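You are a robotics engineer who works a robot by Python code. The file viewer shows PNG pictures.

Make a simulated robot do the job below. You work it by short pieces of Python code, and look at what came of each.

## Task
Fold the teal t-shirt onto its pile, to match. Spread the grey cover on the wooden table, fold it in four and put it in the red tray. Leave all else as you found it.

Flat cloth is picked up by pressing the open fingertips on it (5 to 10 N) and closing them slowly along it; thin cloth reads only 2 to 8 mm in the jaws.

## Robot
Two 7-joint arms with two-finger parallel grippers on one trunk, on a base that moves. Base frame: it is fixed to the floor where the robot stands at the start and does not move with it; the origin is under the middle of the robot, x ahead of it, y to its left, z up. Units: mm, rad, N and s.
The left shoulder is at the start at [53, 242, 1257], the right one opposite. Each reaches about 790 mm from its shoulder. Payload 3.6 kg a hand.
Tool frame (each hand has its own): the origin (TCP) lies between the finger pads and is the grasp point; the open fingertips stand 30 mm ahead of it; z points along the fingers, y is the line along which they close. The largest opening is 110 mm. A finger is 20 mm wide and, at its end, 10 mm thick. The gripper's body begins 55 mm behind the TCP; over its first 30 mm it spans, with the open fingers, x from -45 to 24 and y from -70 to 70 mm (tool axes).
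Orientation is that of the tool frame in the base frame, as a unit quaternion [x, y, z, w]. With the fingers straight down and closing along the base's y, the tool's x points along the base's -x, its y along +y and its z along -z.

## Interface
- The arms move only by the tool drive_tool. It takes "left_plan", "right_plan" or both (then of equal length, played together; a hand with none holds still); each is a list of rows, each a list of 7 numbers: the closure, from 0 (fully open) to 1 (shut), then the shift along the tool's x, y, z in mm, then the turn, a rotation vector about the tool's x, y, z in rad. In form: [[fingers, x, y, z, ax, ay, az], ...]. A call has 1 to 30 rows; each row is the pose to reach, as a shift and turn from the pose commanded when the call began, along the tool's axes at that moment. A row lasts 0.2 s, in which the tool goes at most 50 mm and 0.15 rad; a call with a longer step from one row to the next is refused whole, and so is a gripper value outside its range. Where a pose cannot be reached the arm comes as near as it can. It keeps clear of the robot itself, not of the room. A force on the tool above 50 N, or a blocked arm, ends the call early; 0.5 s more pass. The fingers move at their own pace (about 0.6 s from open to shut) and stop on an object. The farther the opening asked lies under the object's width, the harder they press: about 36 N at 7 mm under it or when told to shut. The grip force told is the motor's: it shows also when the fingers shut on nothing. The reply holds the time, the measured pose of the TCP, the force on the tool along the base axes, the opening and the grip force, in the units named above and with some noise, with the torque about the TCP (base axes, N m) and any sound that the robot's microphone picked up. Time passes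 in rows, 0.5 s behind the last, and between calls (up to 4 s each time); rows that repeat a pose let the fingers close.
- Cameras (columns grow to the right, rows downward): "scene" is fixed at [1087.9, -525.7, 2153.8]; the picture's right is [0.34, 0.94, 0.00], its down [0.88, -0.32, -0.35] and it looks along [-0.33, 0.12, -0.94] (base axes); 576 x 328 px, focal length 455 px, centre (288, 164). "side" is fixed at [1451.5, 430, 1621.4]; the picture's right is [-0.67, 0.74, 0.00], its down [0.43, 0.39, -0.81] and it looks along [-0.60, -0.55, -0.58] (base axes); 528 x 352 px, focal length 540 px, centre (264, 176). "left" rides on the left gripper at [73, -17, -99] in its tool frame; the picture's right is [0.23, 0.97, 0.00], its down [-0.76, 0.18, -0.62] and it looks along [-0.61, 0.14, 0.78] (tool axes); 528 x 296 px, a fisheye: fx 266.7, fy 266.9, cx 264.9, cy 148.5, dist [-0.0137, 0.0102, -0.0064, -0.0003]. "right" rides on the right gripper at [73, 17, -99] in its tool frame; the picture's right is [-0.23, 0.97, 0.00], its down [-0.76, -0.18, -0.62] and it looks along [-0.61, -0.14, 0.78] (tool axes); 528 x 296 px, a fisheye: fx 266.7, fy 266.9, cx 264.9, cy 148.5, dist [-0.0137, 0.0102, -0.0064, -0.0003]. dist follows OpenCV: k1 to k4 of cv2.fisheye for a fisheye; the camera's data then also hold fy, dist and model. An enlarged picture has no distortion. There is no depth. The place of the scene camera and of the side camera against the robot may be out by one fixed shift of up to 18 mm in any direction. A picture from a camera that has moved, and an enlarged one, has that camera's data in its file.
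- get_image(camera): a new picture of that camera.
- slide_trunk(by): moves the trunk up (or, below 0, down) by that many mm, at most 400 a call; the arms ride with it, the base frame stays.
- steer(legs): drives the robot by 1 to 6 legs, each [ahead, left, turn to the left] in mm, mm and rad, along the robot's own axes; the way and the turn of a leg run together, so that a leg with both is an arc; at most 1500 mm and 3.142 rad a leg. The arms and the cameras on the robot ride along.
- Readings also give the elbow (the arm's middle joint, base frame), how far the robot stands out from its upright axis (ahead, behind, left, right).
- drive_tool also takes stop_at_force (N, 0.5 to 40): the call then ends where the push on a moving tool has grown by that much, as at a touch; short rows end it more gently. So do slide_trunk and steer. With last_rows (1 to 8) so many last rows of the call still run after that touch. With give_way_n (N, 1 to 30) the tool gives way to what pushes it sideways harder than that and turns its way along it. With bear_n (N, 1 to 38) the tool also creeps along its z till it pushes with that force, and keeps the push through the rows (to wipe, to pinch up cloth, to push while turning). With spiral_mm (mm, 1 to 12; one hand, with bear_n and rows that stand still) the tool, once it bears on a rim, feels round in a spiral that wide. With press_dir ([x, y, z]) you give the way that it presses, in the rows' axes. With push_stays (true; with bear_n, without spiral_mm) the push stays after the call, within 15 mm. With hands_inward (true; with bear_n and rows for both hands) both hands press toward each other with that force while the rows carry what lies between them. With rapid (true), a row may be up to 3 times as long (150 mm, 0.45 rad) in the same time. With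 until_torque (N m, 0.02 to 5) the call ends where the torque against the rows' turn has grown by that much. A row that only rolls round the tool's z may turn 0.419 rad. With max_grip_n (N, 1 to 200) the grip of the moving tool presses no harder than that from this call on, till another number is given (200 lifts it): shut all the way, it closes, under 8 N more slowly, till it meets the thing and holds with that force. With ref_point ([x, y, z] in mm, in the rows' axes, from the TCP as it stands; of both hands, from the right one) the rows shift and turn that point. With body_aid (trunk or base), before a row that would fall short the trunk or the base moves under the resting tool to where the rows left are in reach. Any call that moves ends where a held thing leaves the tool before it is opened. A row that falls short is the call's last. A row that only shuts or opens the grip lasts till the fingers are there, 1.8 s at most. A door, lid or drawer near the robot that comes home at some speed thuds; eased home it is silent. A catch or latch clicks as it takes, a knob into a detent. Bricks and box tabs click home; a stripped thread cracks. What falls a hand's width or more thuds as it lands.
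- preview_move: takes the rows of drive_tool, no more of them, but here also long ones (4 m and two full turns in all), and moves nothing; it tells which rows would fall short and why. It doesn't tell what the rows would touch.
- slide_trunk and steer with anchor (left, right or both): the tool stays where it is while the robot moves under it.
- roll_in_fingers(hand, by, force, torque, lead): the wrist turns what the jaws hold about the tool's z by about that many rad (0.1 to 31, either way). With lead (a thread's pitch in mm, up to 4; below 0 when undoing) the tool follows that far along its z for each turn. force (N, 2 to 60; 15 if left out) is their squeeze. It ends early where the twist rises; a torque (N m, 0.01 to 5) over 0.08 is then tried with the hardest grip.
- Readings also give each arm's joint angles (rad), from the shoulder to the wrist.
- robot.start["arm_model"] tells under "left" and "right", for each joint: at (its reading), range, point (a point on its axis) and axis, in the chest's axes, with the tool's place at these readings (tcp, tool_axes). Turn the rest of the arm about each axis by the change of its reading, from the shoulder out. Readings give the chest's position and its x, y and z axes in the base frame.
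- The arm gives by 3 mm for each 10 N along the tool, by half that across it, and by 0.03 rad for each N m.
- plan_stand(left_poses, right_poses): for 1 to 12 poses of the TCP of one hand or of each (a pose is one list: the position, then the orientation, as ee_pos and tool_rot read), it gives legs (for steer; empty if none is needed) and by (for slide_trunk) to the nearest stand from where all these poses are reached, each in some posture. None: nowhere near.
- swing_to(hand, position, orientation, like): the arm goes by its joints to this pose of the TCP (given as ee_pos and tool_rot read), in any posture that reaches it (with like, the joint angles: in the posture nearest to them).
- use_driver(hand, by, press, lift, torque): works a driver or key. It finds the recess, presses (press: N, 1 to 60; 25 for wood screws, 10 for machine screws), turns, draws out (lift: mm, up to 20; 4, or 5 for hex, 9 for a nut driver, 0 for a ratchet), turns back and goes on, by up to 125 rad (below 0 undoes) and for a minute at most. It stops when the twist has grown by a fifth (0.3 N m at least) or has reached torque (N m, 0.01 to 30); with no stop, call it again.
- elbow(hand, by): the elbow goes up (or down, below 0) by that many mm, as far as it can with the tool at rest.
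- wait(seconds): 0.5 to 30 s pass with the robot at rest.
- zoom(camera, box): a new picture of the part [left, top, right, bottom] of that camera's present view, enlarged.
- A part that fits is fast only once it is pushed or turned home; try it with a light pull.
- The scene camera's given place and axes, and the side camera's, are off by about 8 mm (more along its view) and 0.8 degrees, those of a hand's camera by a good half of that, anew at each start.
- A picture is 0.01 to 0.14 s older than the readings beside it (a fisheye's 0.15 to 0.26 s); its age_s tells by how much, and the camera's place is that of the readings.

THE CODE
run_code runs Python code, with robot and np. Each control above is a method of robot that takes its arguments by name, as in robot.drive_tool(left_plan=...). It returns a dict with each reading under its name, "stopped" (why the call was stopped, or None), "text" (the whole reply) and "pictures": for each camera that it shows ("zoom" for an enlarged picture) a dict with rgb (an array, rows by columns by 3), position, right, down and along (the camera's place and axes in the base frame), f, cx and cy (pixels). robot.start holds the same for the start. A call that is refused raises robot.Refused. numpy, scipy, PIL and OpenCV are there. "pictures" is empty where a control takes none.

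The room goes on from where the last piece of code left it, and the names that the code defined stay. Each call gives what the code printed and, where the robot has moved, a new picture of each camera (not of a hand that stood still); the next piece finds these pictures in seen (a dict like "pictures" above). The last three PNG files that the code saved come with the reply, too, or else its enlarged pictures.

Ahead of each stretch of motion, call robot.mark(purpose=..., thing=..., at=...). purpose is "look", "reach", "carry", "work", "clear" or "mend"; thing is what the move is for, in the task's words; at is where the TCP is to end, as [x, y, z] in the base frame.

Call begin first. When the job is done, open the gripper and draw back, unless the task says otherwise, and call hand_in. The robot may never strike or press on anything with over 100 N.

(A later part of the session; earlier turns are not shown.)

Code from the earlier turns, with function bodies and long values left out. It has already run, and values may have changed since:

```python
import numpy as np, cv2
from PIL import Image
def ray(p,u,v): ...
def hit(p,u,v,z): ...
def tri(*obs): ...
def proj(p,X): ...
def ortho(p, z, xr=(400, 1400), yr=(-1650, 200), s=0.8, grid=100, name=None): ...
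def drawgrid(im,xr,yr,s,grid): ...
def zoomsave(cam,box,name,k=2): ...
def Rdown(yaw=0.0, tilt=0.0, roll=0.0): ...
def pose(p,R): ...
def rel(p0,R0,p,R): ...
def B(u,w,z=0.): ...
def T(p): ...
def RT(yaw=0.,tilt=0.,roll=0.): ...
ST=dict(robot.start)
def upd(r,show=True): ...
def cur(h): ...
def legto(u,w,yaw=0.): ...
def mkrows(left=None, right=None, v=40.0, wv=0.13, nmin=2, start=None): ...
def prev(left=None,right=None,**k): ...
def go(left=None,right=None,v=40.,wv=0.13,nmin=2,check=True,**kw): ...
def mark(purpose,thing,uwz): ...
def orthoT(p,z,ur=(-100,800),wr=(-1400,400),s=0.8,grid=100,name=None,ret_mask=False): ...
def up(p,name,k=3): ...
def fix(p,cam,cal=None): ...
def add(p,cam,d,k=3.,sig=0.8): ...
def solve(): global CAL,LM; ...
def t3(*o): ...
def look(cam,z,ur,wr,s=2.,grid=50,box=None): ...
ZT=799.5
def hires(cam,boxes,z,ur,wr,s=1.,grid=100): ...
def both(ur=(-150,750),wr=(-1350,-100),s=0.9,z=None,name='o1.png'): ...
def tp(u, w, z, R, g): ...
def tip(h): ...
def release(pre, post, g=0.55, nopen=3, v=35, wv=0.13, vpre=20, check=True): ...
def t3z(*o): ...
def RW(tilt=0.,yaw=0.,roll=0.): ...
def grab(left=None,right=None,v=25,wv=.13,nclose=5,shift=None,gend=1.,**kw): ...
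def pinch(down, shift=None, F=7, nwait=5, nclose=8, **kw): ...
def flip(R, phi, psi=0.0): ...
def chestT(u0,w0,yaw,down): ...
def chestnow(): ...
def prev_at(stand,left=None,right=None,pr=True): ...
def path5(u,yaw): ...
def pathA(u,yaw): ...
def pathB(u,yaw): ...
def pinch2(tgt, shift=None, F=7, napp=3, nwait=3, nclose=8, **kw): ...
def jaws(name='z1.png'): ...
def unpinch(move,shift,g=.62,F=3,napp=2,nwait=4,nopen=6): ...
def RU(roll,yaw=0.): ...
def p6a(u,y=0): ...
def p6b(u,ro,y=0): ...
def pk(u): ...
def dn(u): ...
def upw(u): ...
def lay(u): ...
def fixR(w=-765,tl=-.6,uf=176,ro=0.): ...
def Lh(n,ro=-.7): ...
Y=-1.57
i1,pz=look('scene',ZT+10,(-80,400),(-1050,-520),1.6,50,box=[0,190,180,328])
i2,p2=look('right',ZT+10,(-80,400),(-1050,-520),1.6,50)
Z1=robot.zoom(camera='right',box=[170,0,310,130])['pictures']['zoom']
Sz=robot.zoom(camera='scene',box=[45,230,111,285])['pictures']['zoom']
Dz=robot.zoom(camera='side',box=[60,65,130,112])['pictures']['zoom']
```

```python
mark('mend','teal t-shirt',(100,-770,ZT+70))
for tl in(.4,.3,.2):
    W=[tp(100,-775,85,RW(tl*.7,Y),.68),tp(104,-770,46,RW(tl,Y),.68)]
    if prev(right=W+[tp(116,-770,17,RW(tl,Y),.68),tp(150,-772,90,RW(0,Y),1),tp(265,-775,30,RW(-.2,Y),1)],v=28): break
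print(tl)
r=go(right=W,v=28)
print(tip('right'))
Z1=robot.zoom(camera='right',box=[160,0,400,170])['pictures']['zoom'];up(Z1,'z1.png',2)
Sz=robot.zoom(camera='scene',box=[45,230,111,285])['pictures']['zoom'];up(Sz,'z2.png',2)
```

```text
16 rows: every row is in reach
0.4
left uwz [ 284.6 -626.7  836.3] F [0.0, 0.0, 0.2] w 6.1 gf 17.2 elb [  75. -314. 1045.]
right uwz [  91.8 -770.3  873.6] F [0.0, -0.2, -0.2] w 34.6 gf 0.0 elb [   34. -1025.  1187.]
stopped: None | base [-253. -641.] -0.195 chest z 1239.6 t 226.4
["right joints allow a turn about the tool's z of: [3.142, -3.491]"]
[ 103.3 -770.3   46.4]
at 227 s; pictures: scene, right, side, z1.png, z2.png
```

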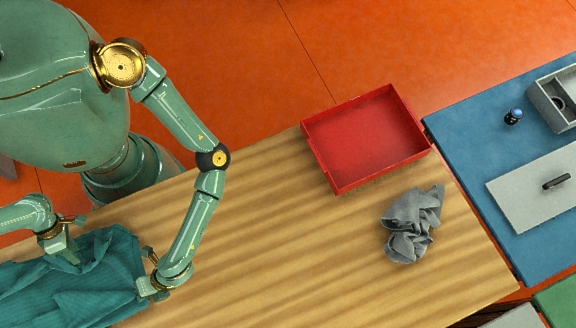

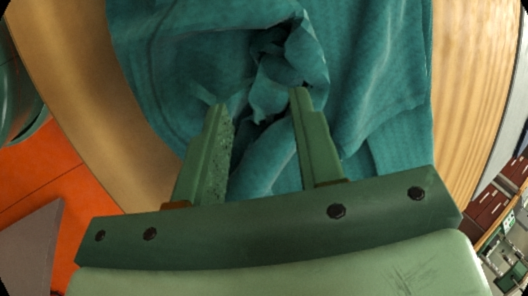

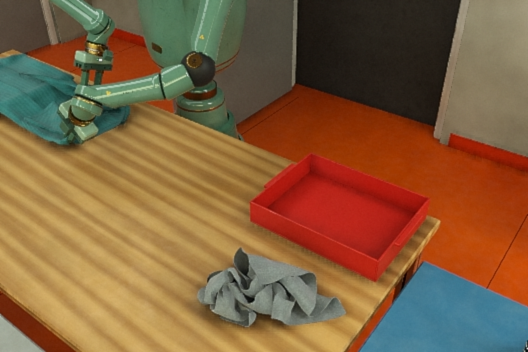

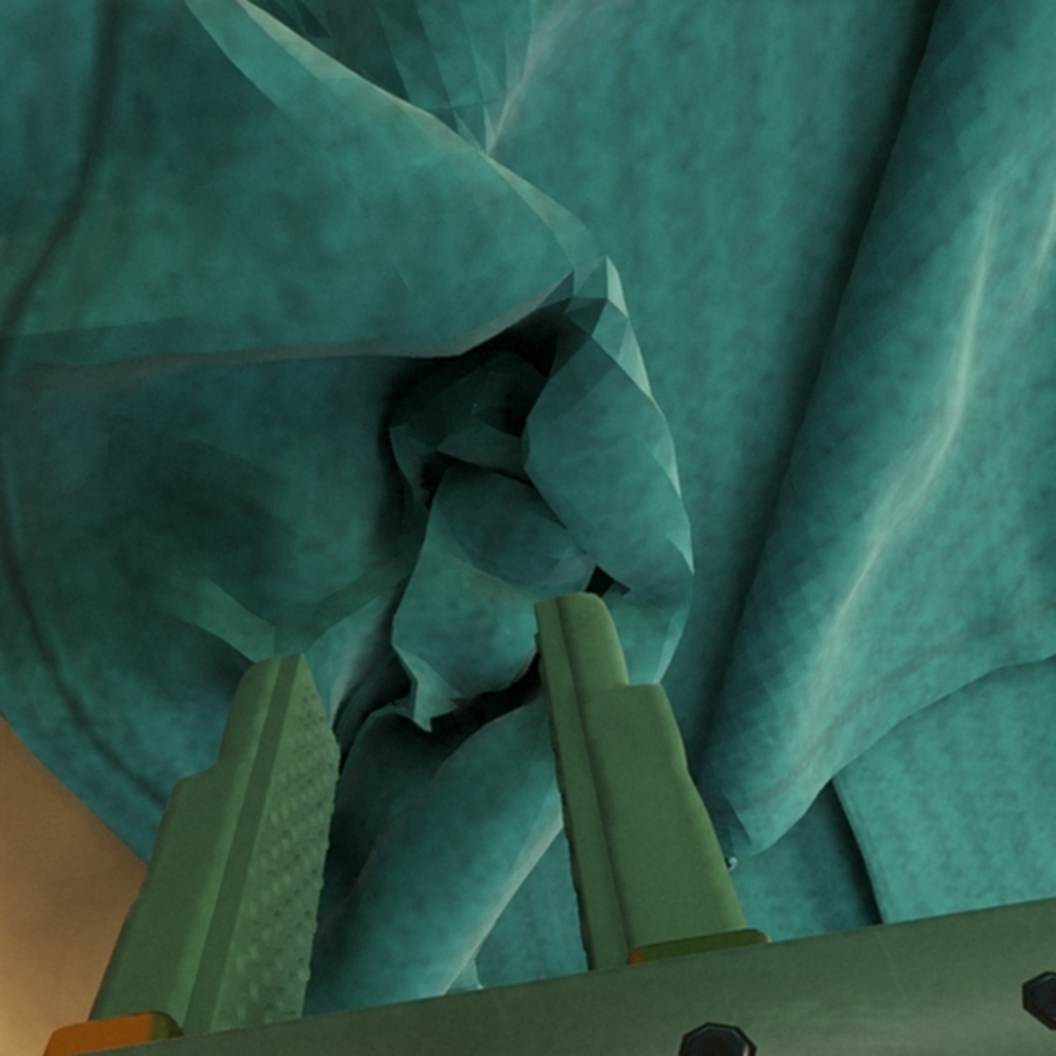

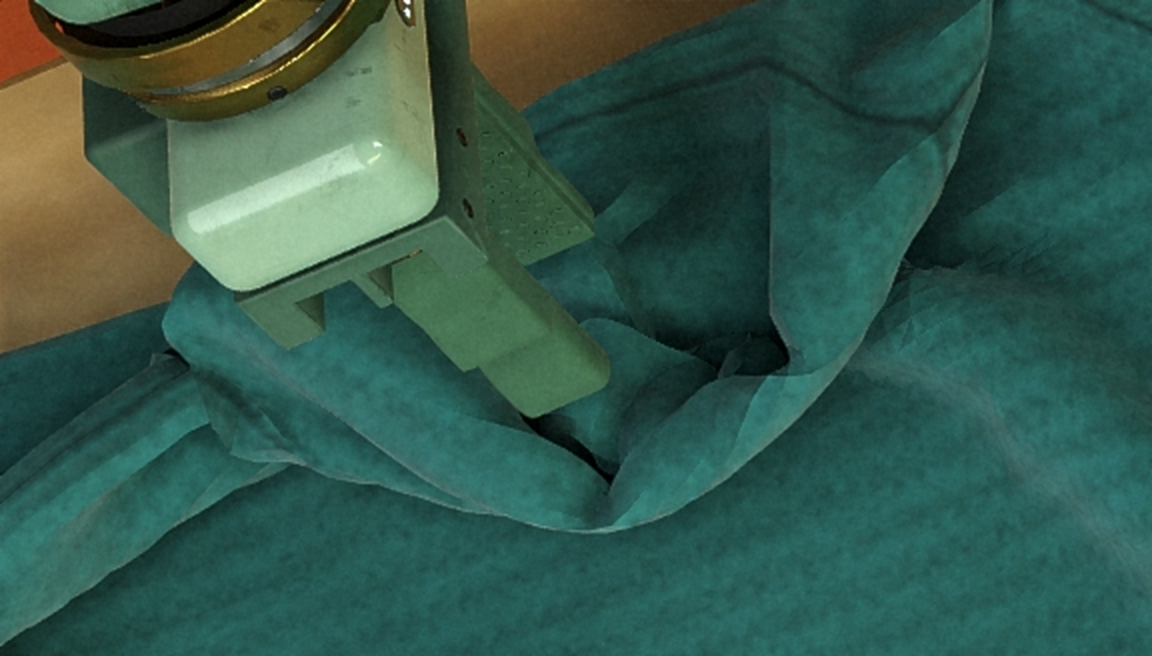

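```python
mark('mend','teal t-shirt',(104,-770,ZT+44))
r=grab(right=[tp(115,-770,16,RW(.4,Y),.68)],v=14,nclose=5)
print(tip('right'))
if ST['right_grip_width']>1.2:
    mark('mend','teal t-shirt',(145,-772,ZT+130))
    r=go(right=[tp(118,-771,60,RW(.25,Y),1),tp(145,-772,100,RW(0,Y),1)],v=28)
print(tip('right'))
Z1=robot.zoom(camera='right',box=[160,0,400,170])['pictures']['zoom'];up(Z1,'z1.png',1.6)
Sz=robot.zoom(camera='scene',box=[15,210,135,290])['pictures']['zoom'];up(Sz,'z2.png',2)
Dz=robot.zoom(camera='side',box=[50,50,140,115])['pictures']['zoom'];up(Dz,'z3.png',2)
```

```text
left uwz [ 284.7 -626.4  836.3] F [0.1, 0.1, 0.4] w 6.1 gf 17.5 elb [  75. -314. 1045.]
right uwz [ 103.4 -769.5  842.9] F [-0.3, -0.3, -0.2] w 3.4 gf 36.3 elb [   40. -1009.  1180.]
stopped: None | base [-253. -641.] -0.195 chest z 1239.4 t 230.4
['left_mean force: [0.03, 0.05, 0.39]', 'right_mean force: [-0.2, -0.23, -0.07]', "right joints allow a turn about the tool's z of: [2.967, -3.491]"]
[ 115.1 -769.5   15.8]
left uwz [ 284.7 -626.4  836.3] F [0.0, 0.3, 0.3] w 6.1 gf 17.0 elb [  75. -314. 1045.]
right uwz [ 144.6 -771.5  930.1] F [-0.1, 0.0, -0.2] w 3.1 gf 36.3 elb [   44. -1015.  1244.]
stopped: None | base [-253. -641.] -0.195 chest z 1239.4 t 231.8
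["right joints allow a turn about the tool's z of: [4.189, -2.443]"]
[ 144.8 -771.4  100.6]
at 232 s; pictures: scene, right, side, z1.png, z2.png, z3.png
```

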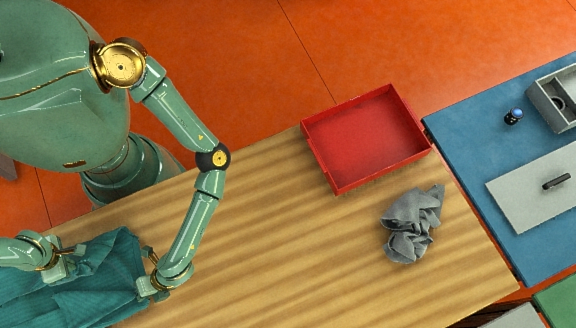

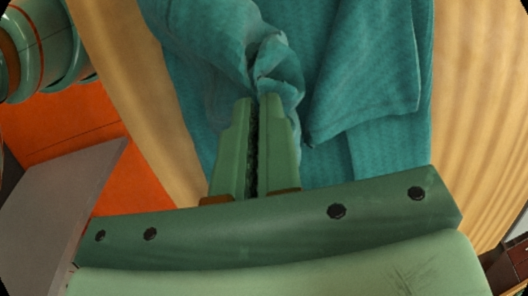

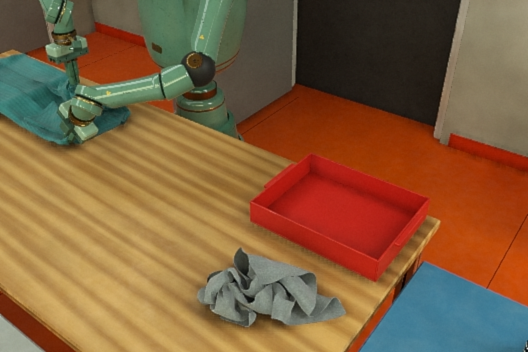

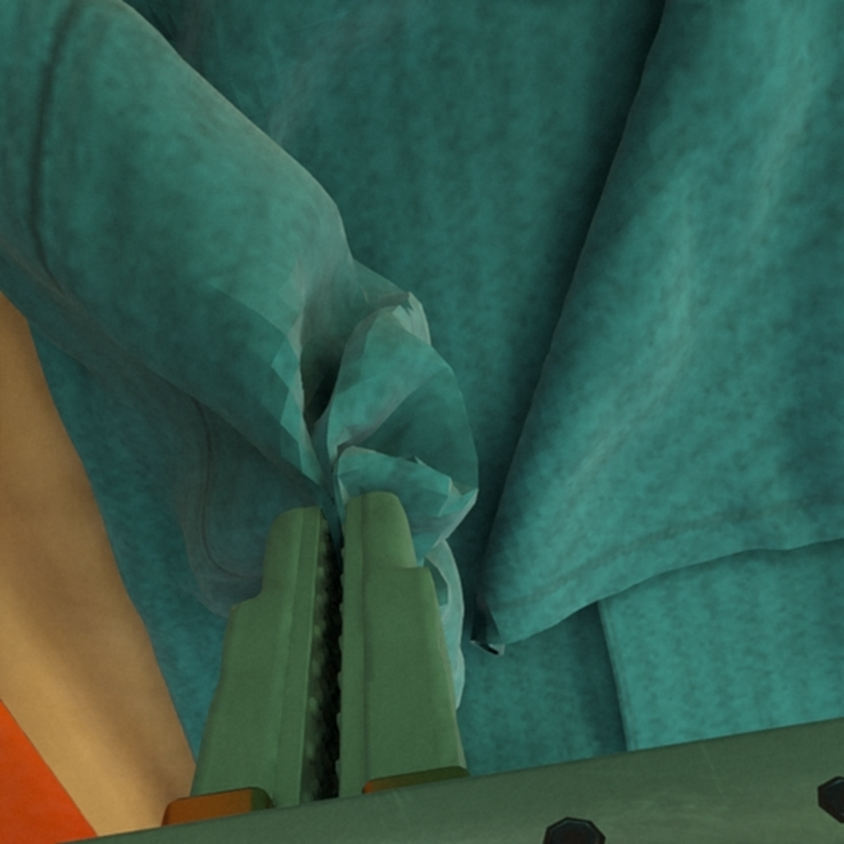

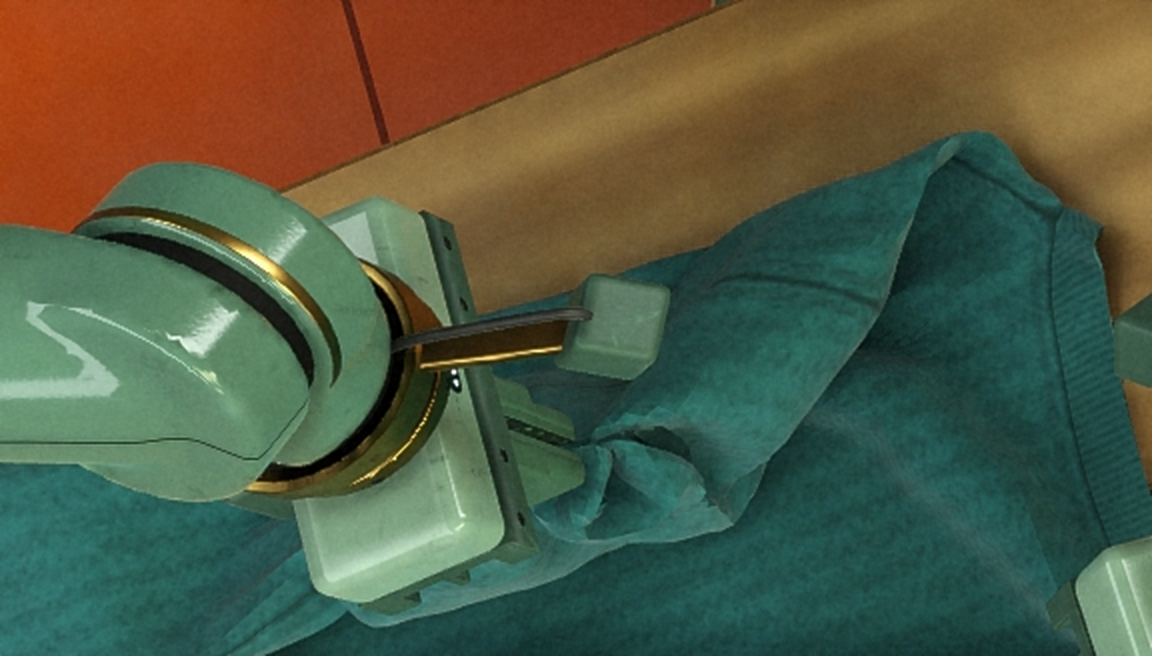

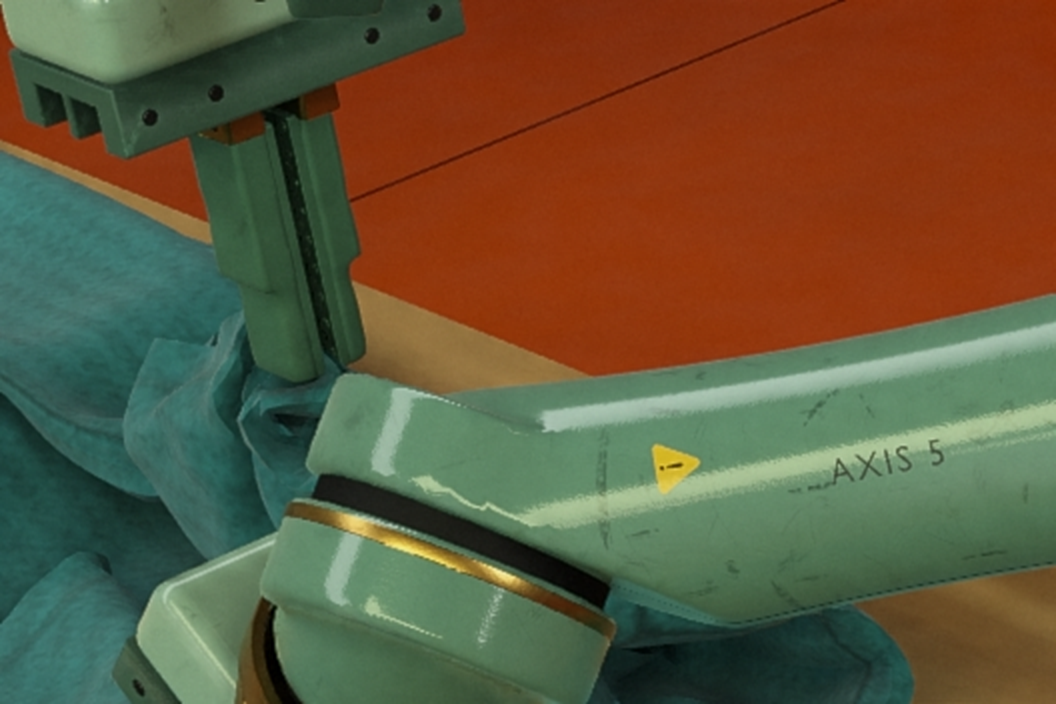

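```python
Z1=robot.zoom(camera='right',box=[225,20,335,130])['pictures']['zoom'];up(Z1,'z1.png',2)
Sz=robot.zoom(camera='scene',box=[40,245,110,285])['pictures']['zoom'];up(Sz,'z2.png',2)
Dz=robot.zoom(camera='side',box=[52,72,96,104])['pictures']['zoom'];up(Dz,'z3.png',2)
```

```text
at 232 s; pictures: z1.png, z2.png, z3.png
```

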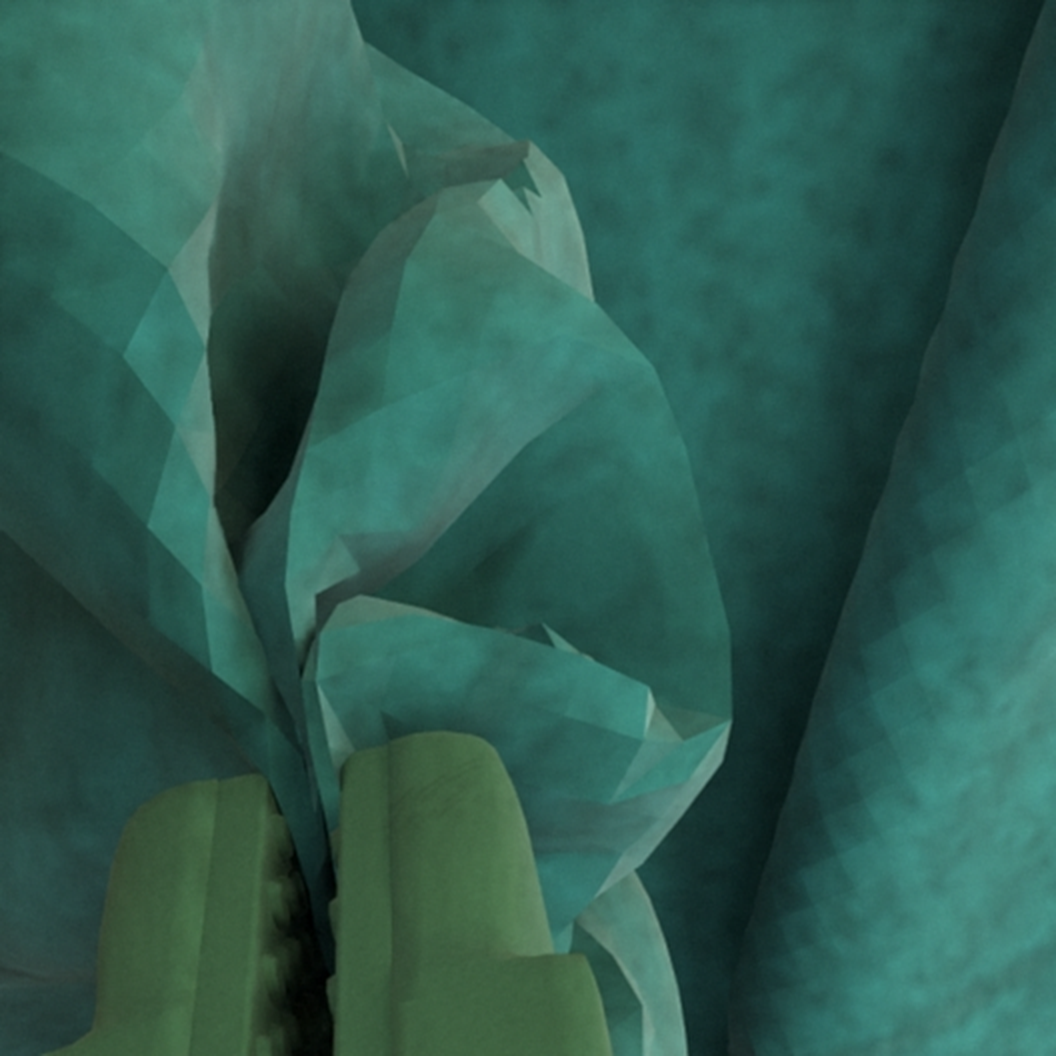

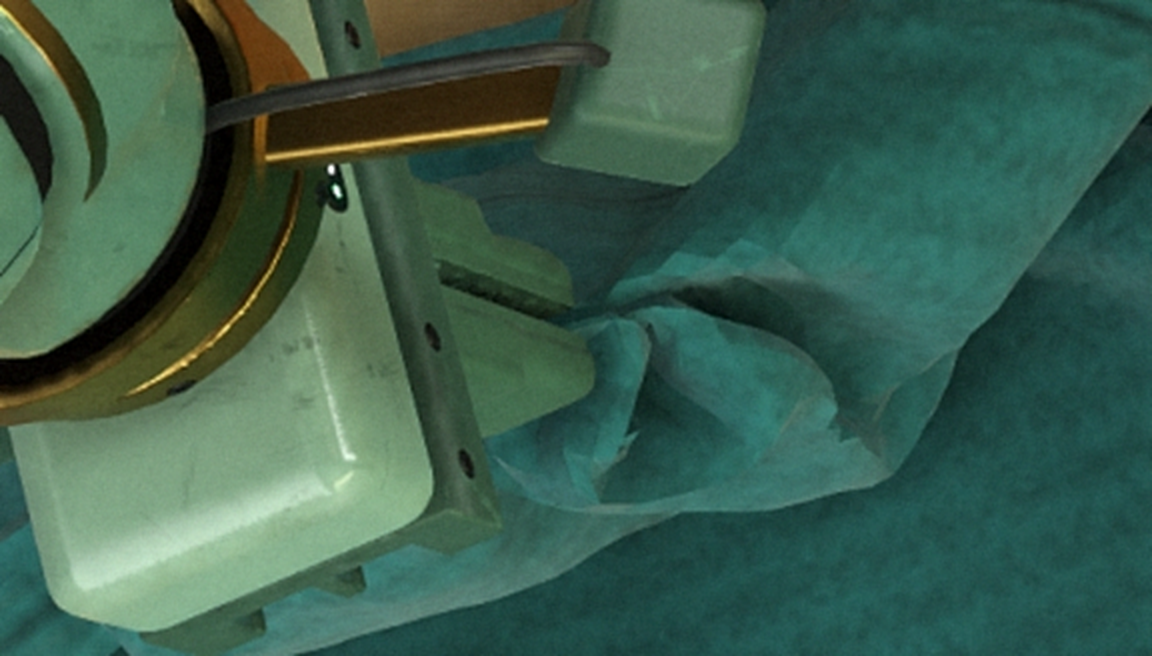

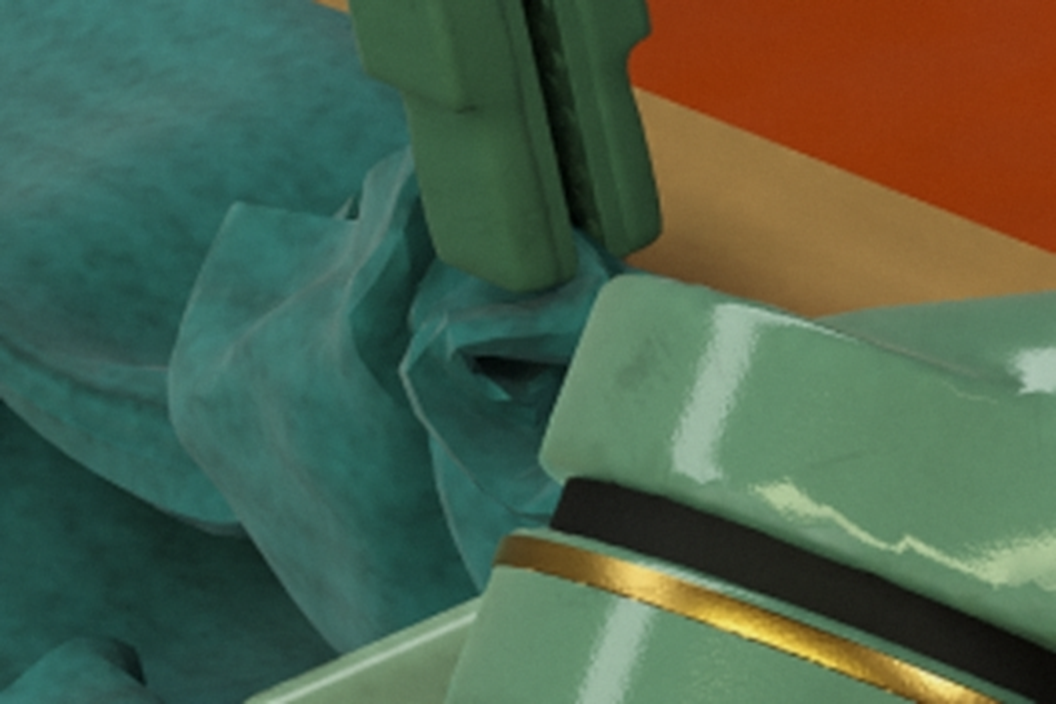

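```python
mark('mend','teal t-shirt',(175,-790,ZT+140))
r=release({'right':[tp(170,-773,68,RW(0,Y),1),tp(183,-774,30,RW(0,Y),1)]},{'right':[tp(183,-776,70,RW(0,Y),.62),tp(178,-775,115,RW(0,Y),.62)]},g=.7,nopen=3)
print(tip('right'))
Sz=robot.zoom(camera='scene',box=[15,215,145,305])['pictures']['zoom'];up(Sz,'z2.png',2.2)
i1,pz=look('scene',ZT+10,(-80,400),(-1050,-520),1.6,50,box=[0,190,180,328])
i2,p2=look('right',ZT+10,(-80,400),(-1050,-520),1.6,50)
Image.fromarray(np.hstack([i1,i2])).save('o1.png')
Z1=robot.zoom(camera='right',box=[150,0,390,170])['pictures']['zoom'];up(Z1,'z1.png',2)
```

```text
left uwz [ 284.6 -626.4  836.3] F [0.0, 0.1, 0.3] w 6.1 gf 17.0 elb [  75. -314. 1045.]
right uwz [ 178.2 -775.6  944.1] F [-0.1, -0.2, 0.0] w 42.2 gf 0.0 elb [   47. -1005.  1251.]
stopped: None | base [-253. -641.] -0.195 chest z 1239.4 t 235.3
["right joints allow a turn about the tool's z of: [4.189, -2.269]"]
[ 178.1 -775.8  114.6]
at 235 s; pictures: scene, right, side, z2.png, o1.png, z1.png
```

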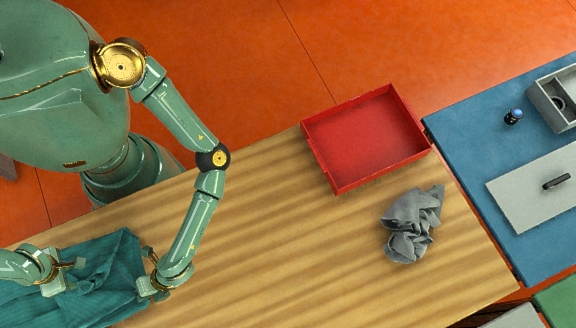

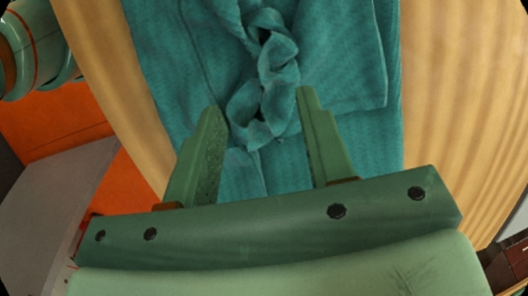

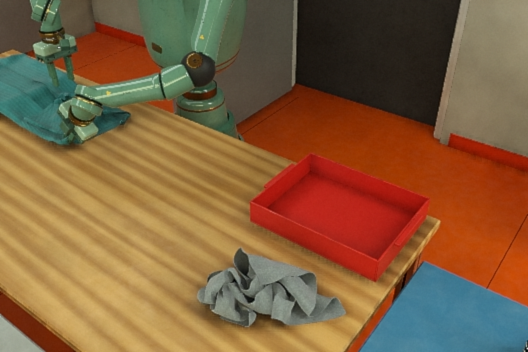

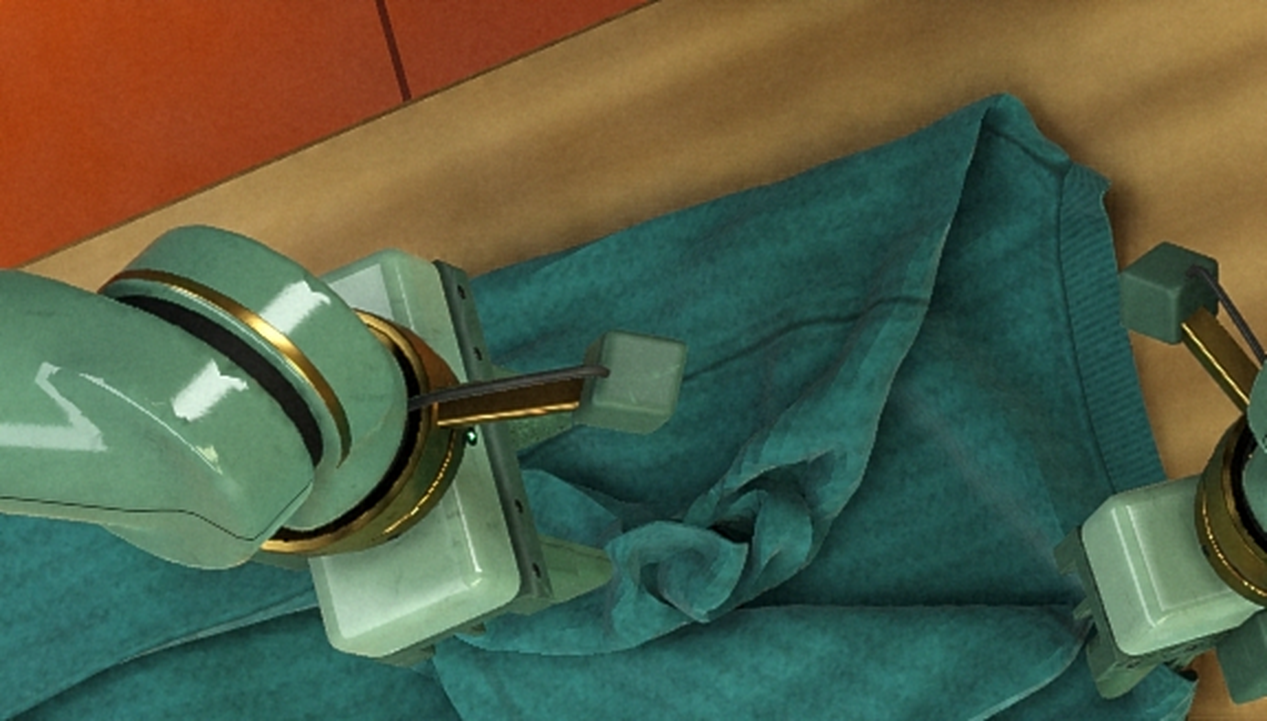

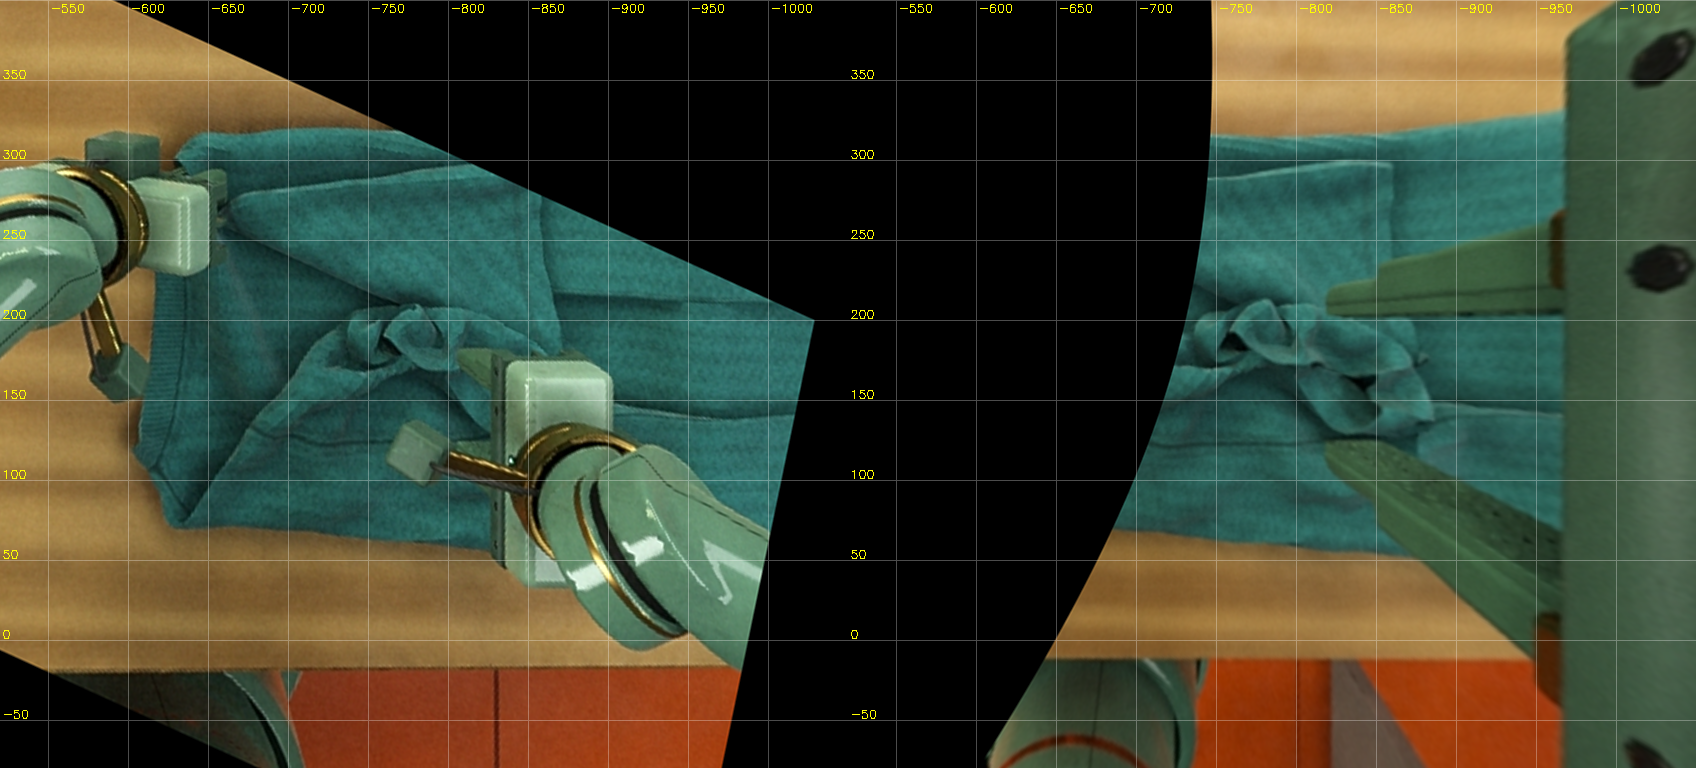

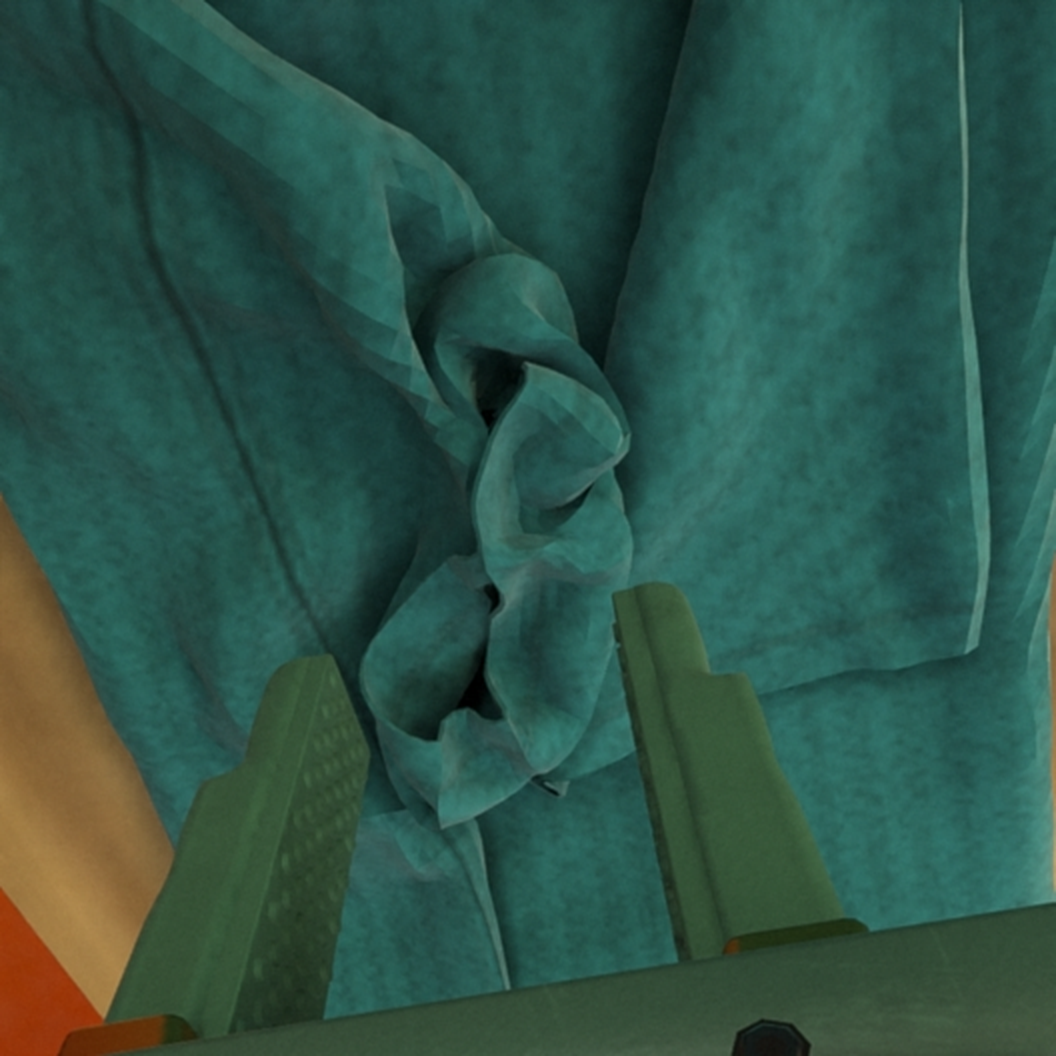

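```python
Z1=robot.zoom(camera='right',box=[215,0,315,90])['pictures']['zoom'];Z2=robot.zoom(camera='right',box=[213,65,313,160])['pictures']['zoom']
def enh(im,k=2.):
    g=im.astype(float);g=np.clip((g/255*1.6)**.8*255,0,255).astype(np.uint8);return Image.fromarray(g).resize((int(im.shape[1]*k),int(im.shape[0]*k)),Image.LANCZOS)
enh(Z1['rgb']).save('z1.png');enh(Z2['rgb']).save('z3.png')
Sz=robot.zoom(camera='scene',box=[50,248,120,288])['pictures']['zoom'];enh(Sz['rgb'],2.2).save('z2.png')
```

```text
at 235 s; pictures: z1.png, z3.png, z2.png
```

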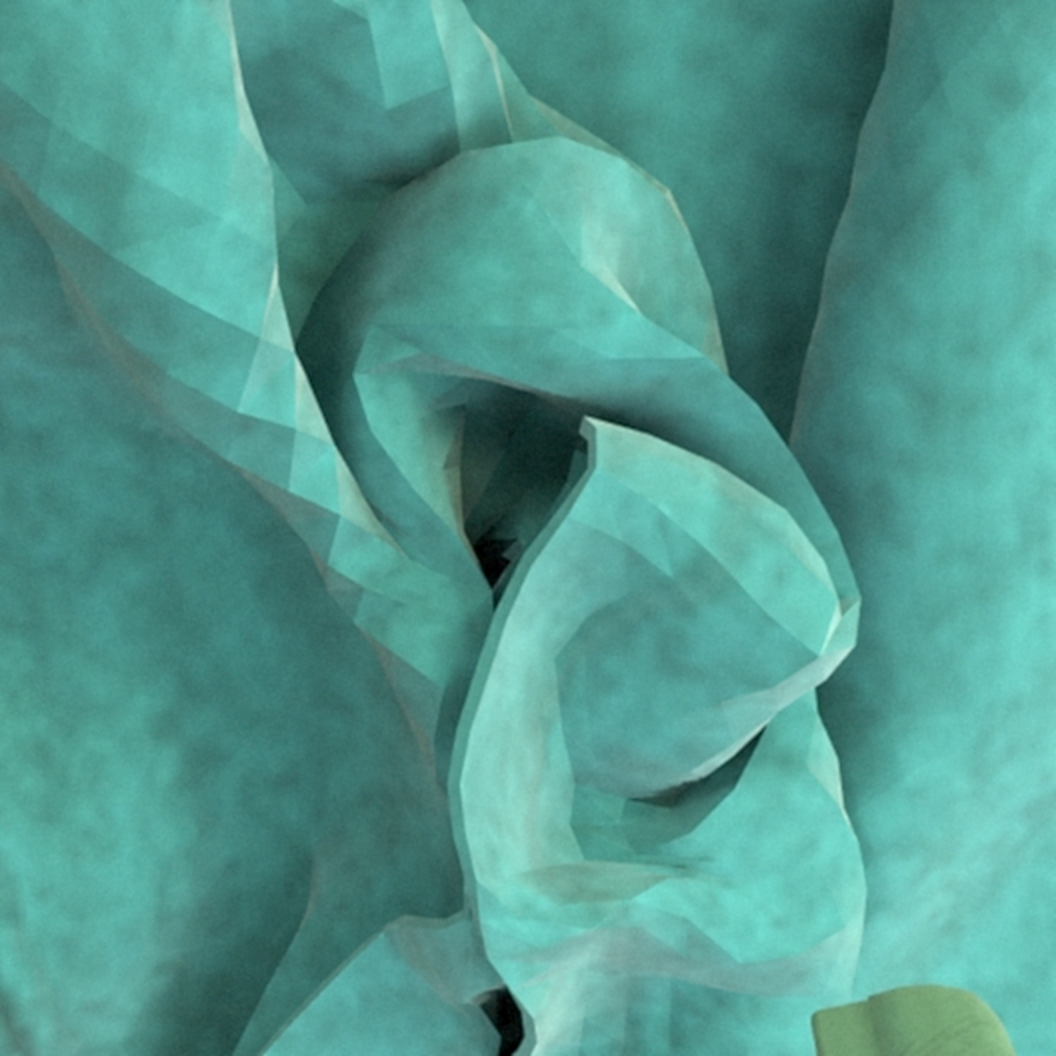

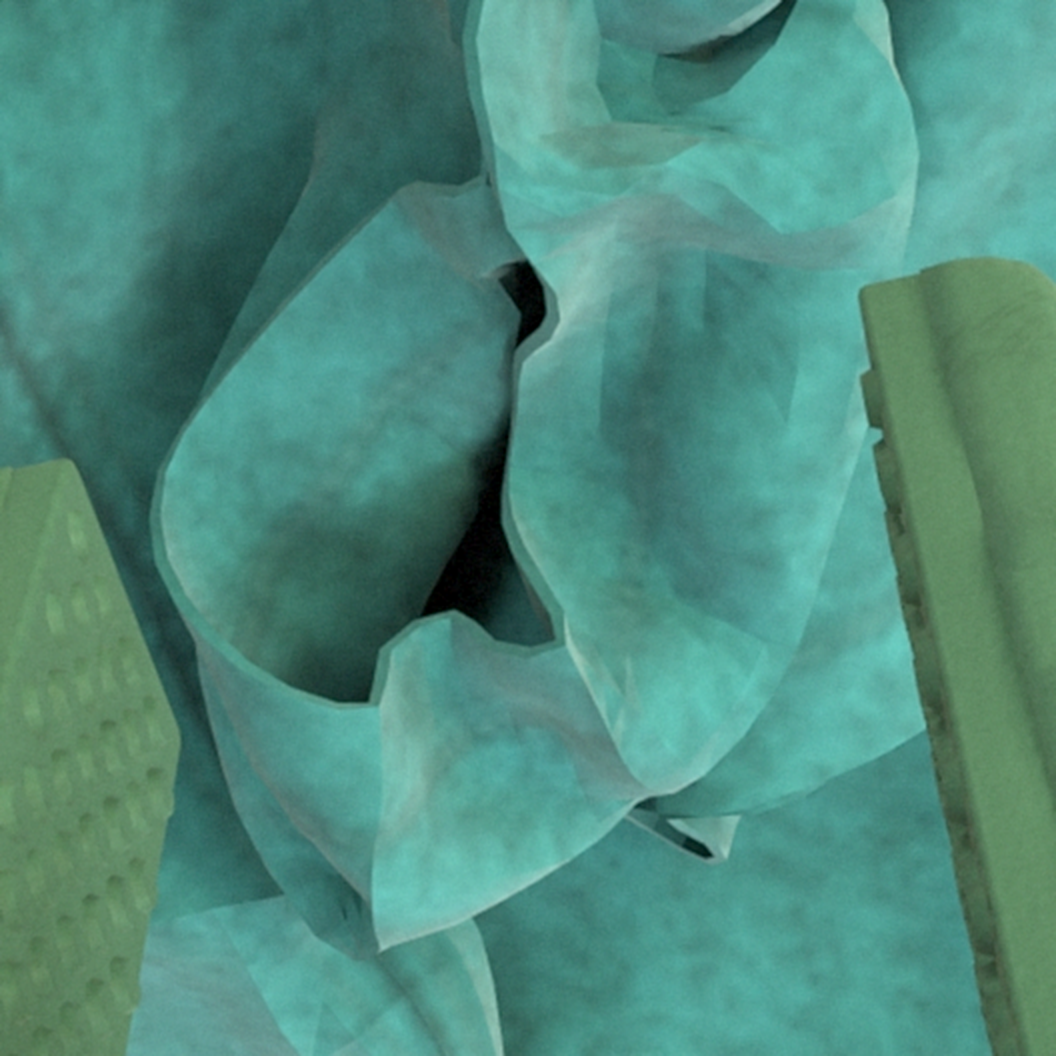

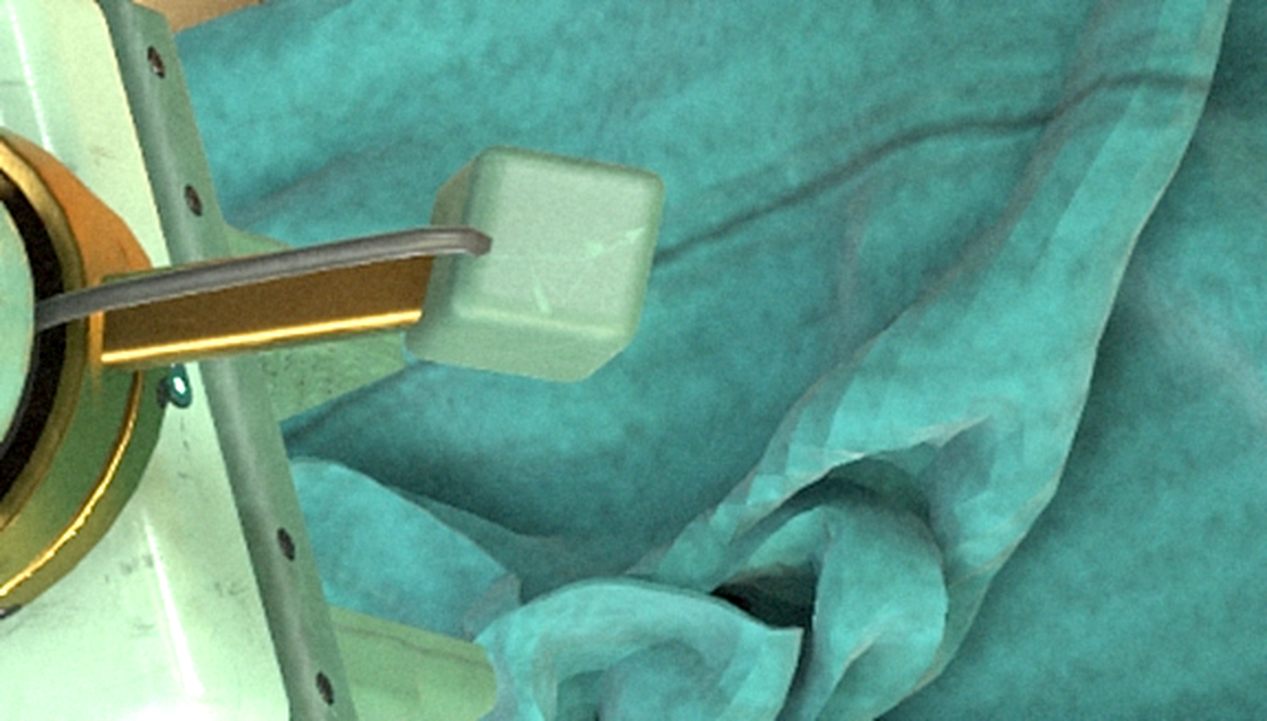

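```python
for n,P,a,b in[('edge point',Z1,(590,420),(802,630)),('edge mid',Z1,(458,800),(585,582)),('edge low',Z2,(520,245),(478,635)),('hole',Z1,(492,585),(715,592)),('loop corner',Z1,(360,370),(825,505)),('front notch',Z2,(410,188),(517,578)),('front panel ridge',Z1,(295,352),(830,462)),('front edge',Z2,(165,470),(300,458))]:
    print(n,t3z((P,'right',*a,2),(Sz,'scene',*b,2.2)))
```

```text
edge point (array([ 194., -756.,   20.]), [0.4, 0.4])
edge mid (array([ 177., -780.,   34.]), [0.3, 0.3])
edge low (array([ 176., -799.,   28.]), [0.3, 0.3])
hole (array([ 183., -767.,   20.]), [0.6, 0.6])
loop corner (array([ 176., -749.,   15.]), [0.4, 0.4])
front notch (array([ 167., -795.,   19.]), [0.9, 0.9])
front panel ridge (array([ 171., -745.,   20.]), [0.7, 0.7])
front edge (array([ 132., -825.,    6.]), [1.0, 1.0])
at 235 s; pictures: none, as the robot has not moved
```

```python
mark('mend','teal t-shirt',(184,-778,ZT+70))
r=go(right=[tp(184,-778,42,RW(0,Y),.8)],v=28)
print(tip('right'))
Z1=robot.zoom(camera='right',box=[190,20,350,160])['pictures']['zoom'];enh(Z1['rgb']).save('z1.png')
Sz=robot.zoom(camera='scene',box=[50,248,120,288])['pictures']['zoom'];enh(Sz['rgb'],2.).save('z2.png')
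```

```text
left uwz [ 284.7 -626.4  836.5] F [-0.1, 0.1, 0.3] w 6.1 gf 17.8 elb [  75. -314. 1045.]
right uwz [ 183.5 -777.4  870.9] F [-0.4, -0.1, 0.0] w 22.3 gf 0.0 elb [  50. -994. 1202.]
stopped: None | base [-253. -641.] -0.195 chest z 1239.4 t 236.6
["right joints allow a turn about the tool's z of: [4.189, -2.269]"]
[ 183.6 -777.2   41.4]
at 237 s; pictures: scene, right, side, z1.png, z2.png
```

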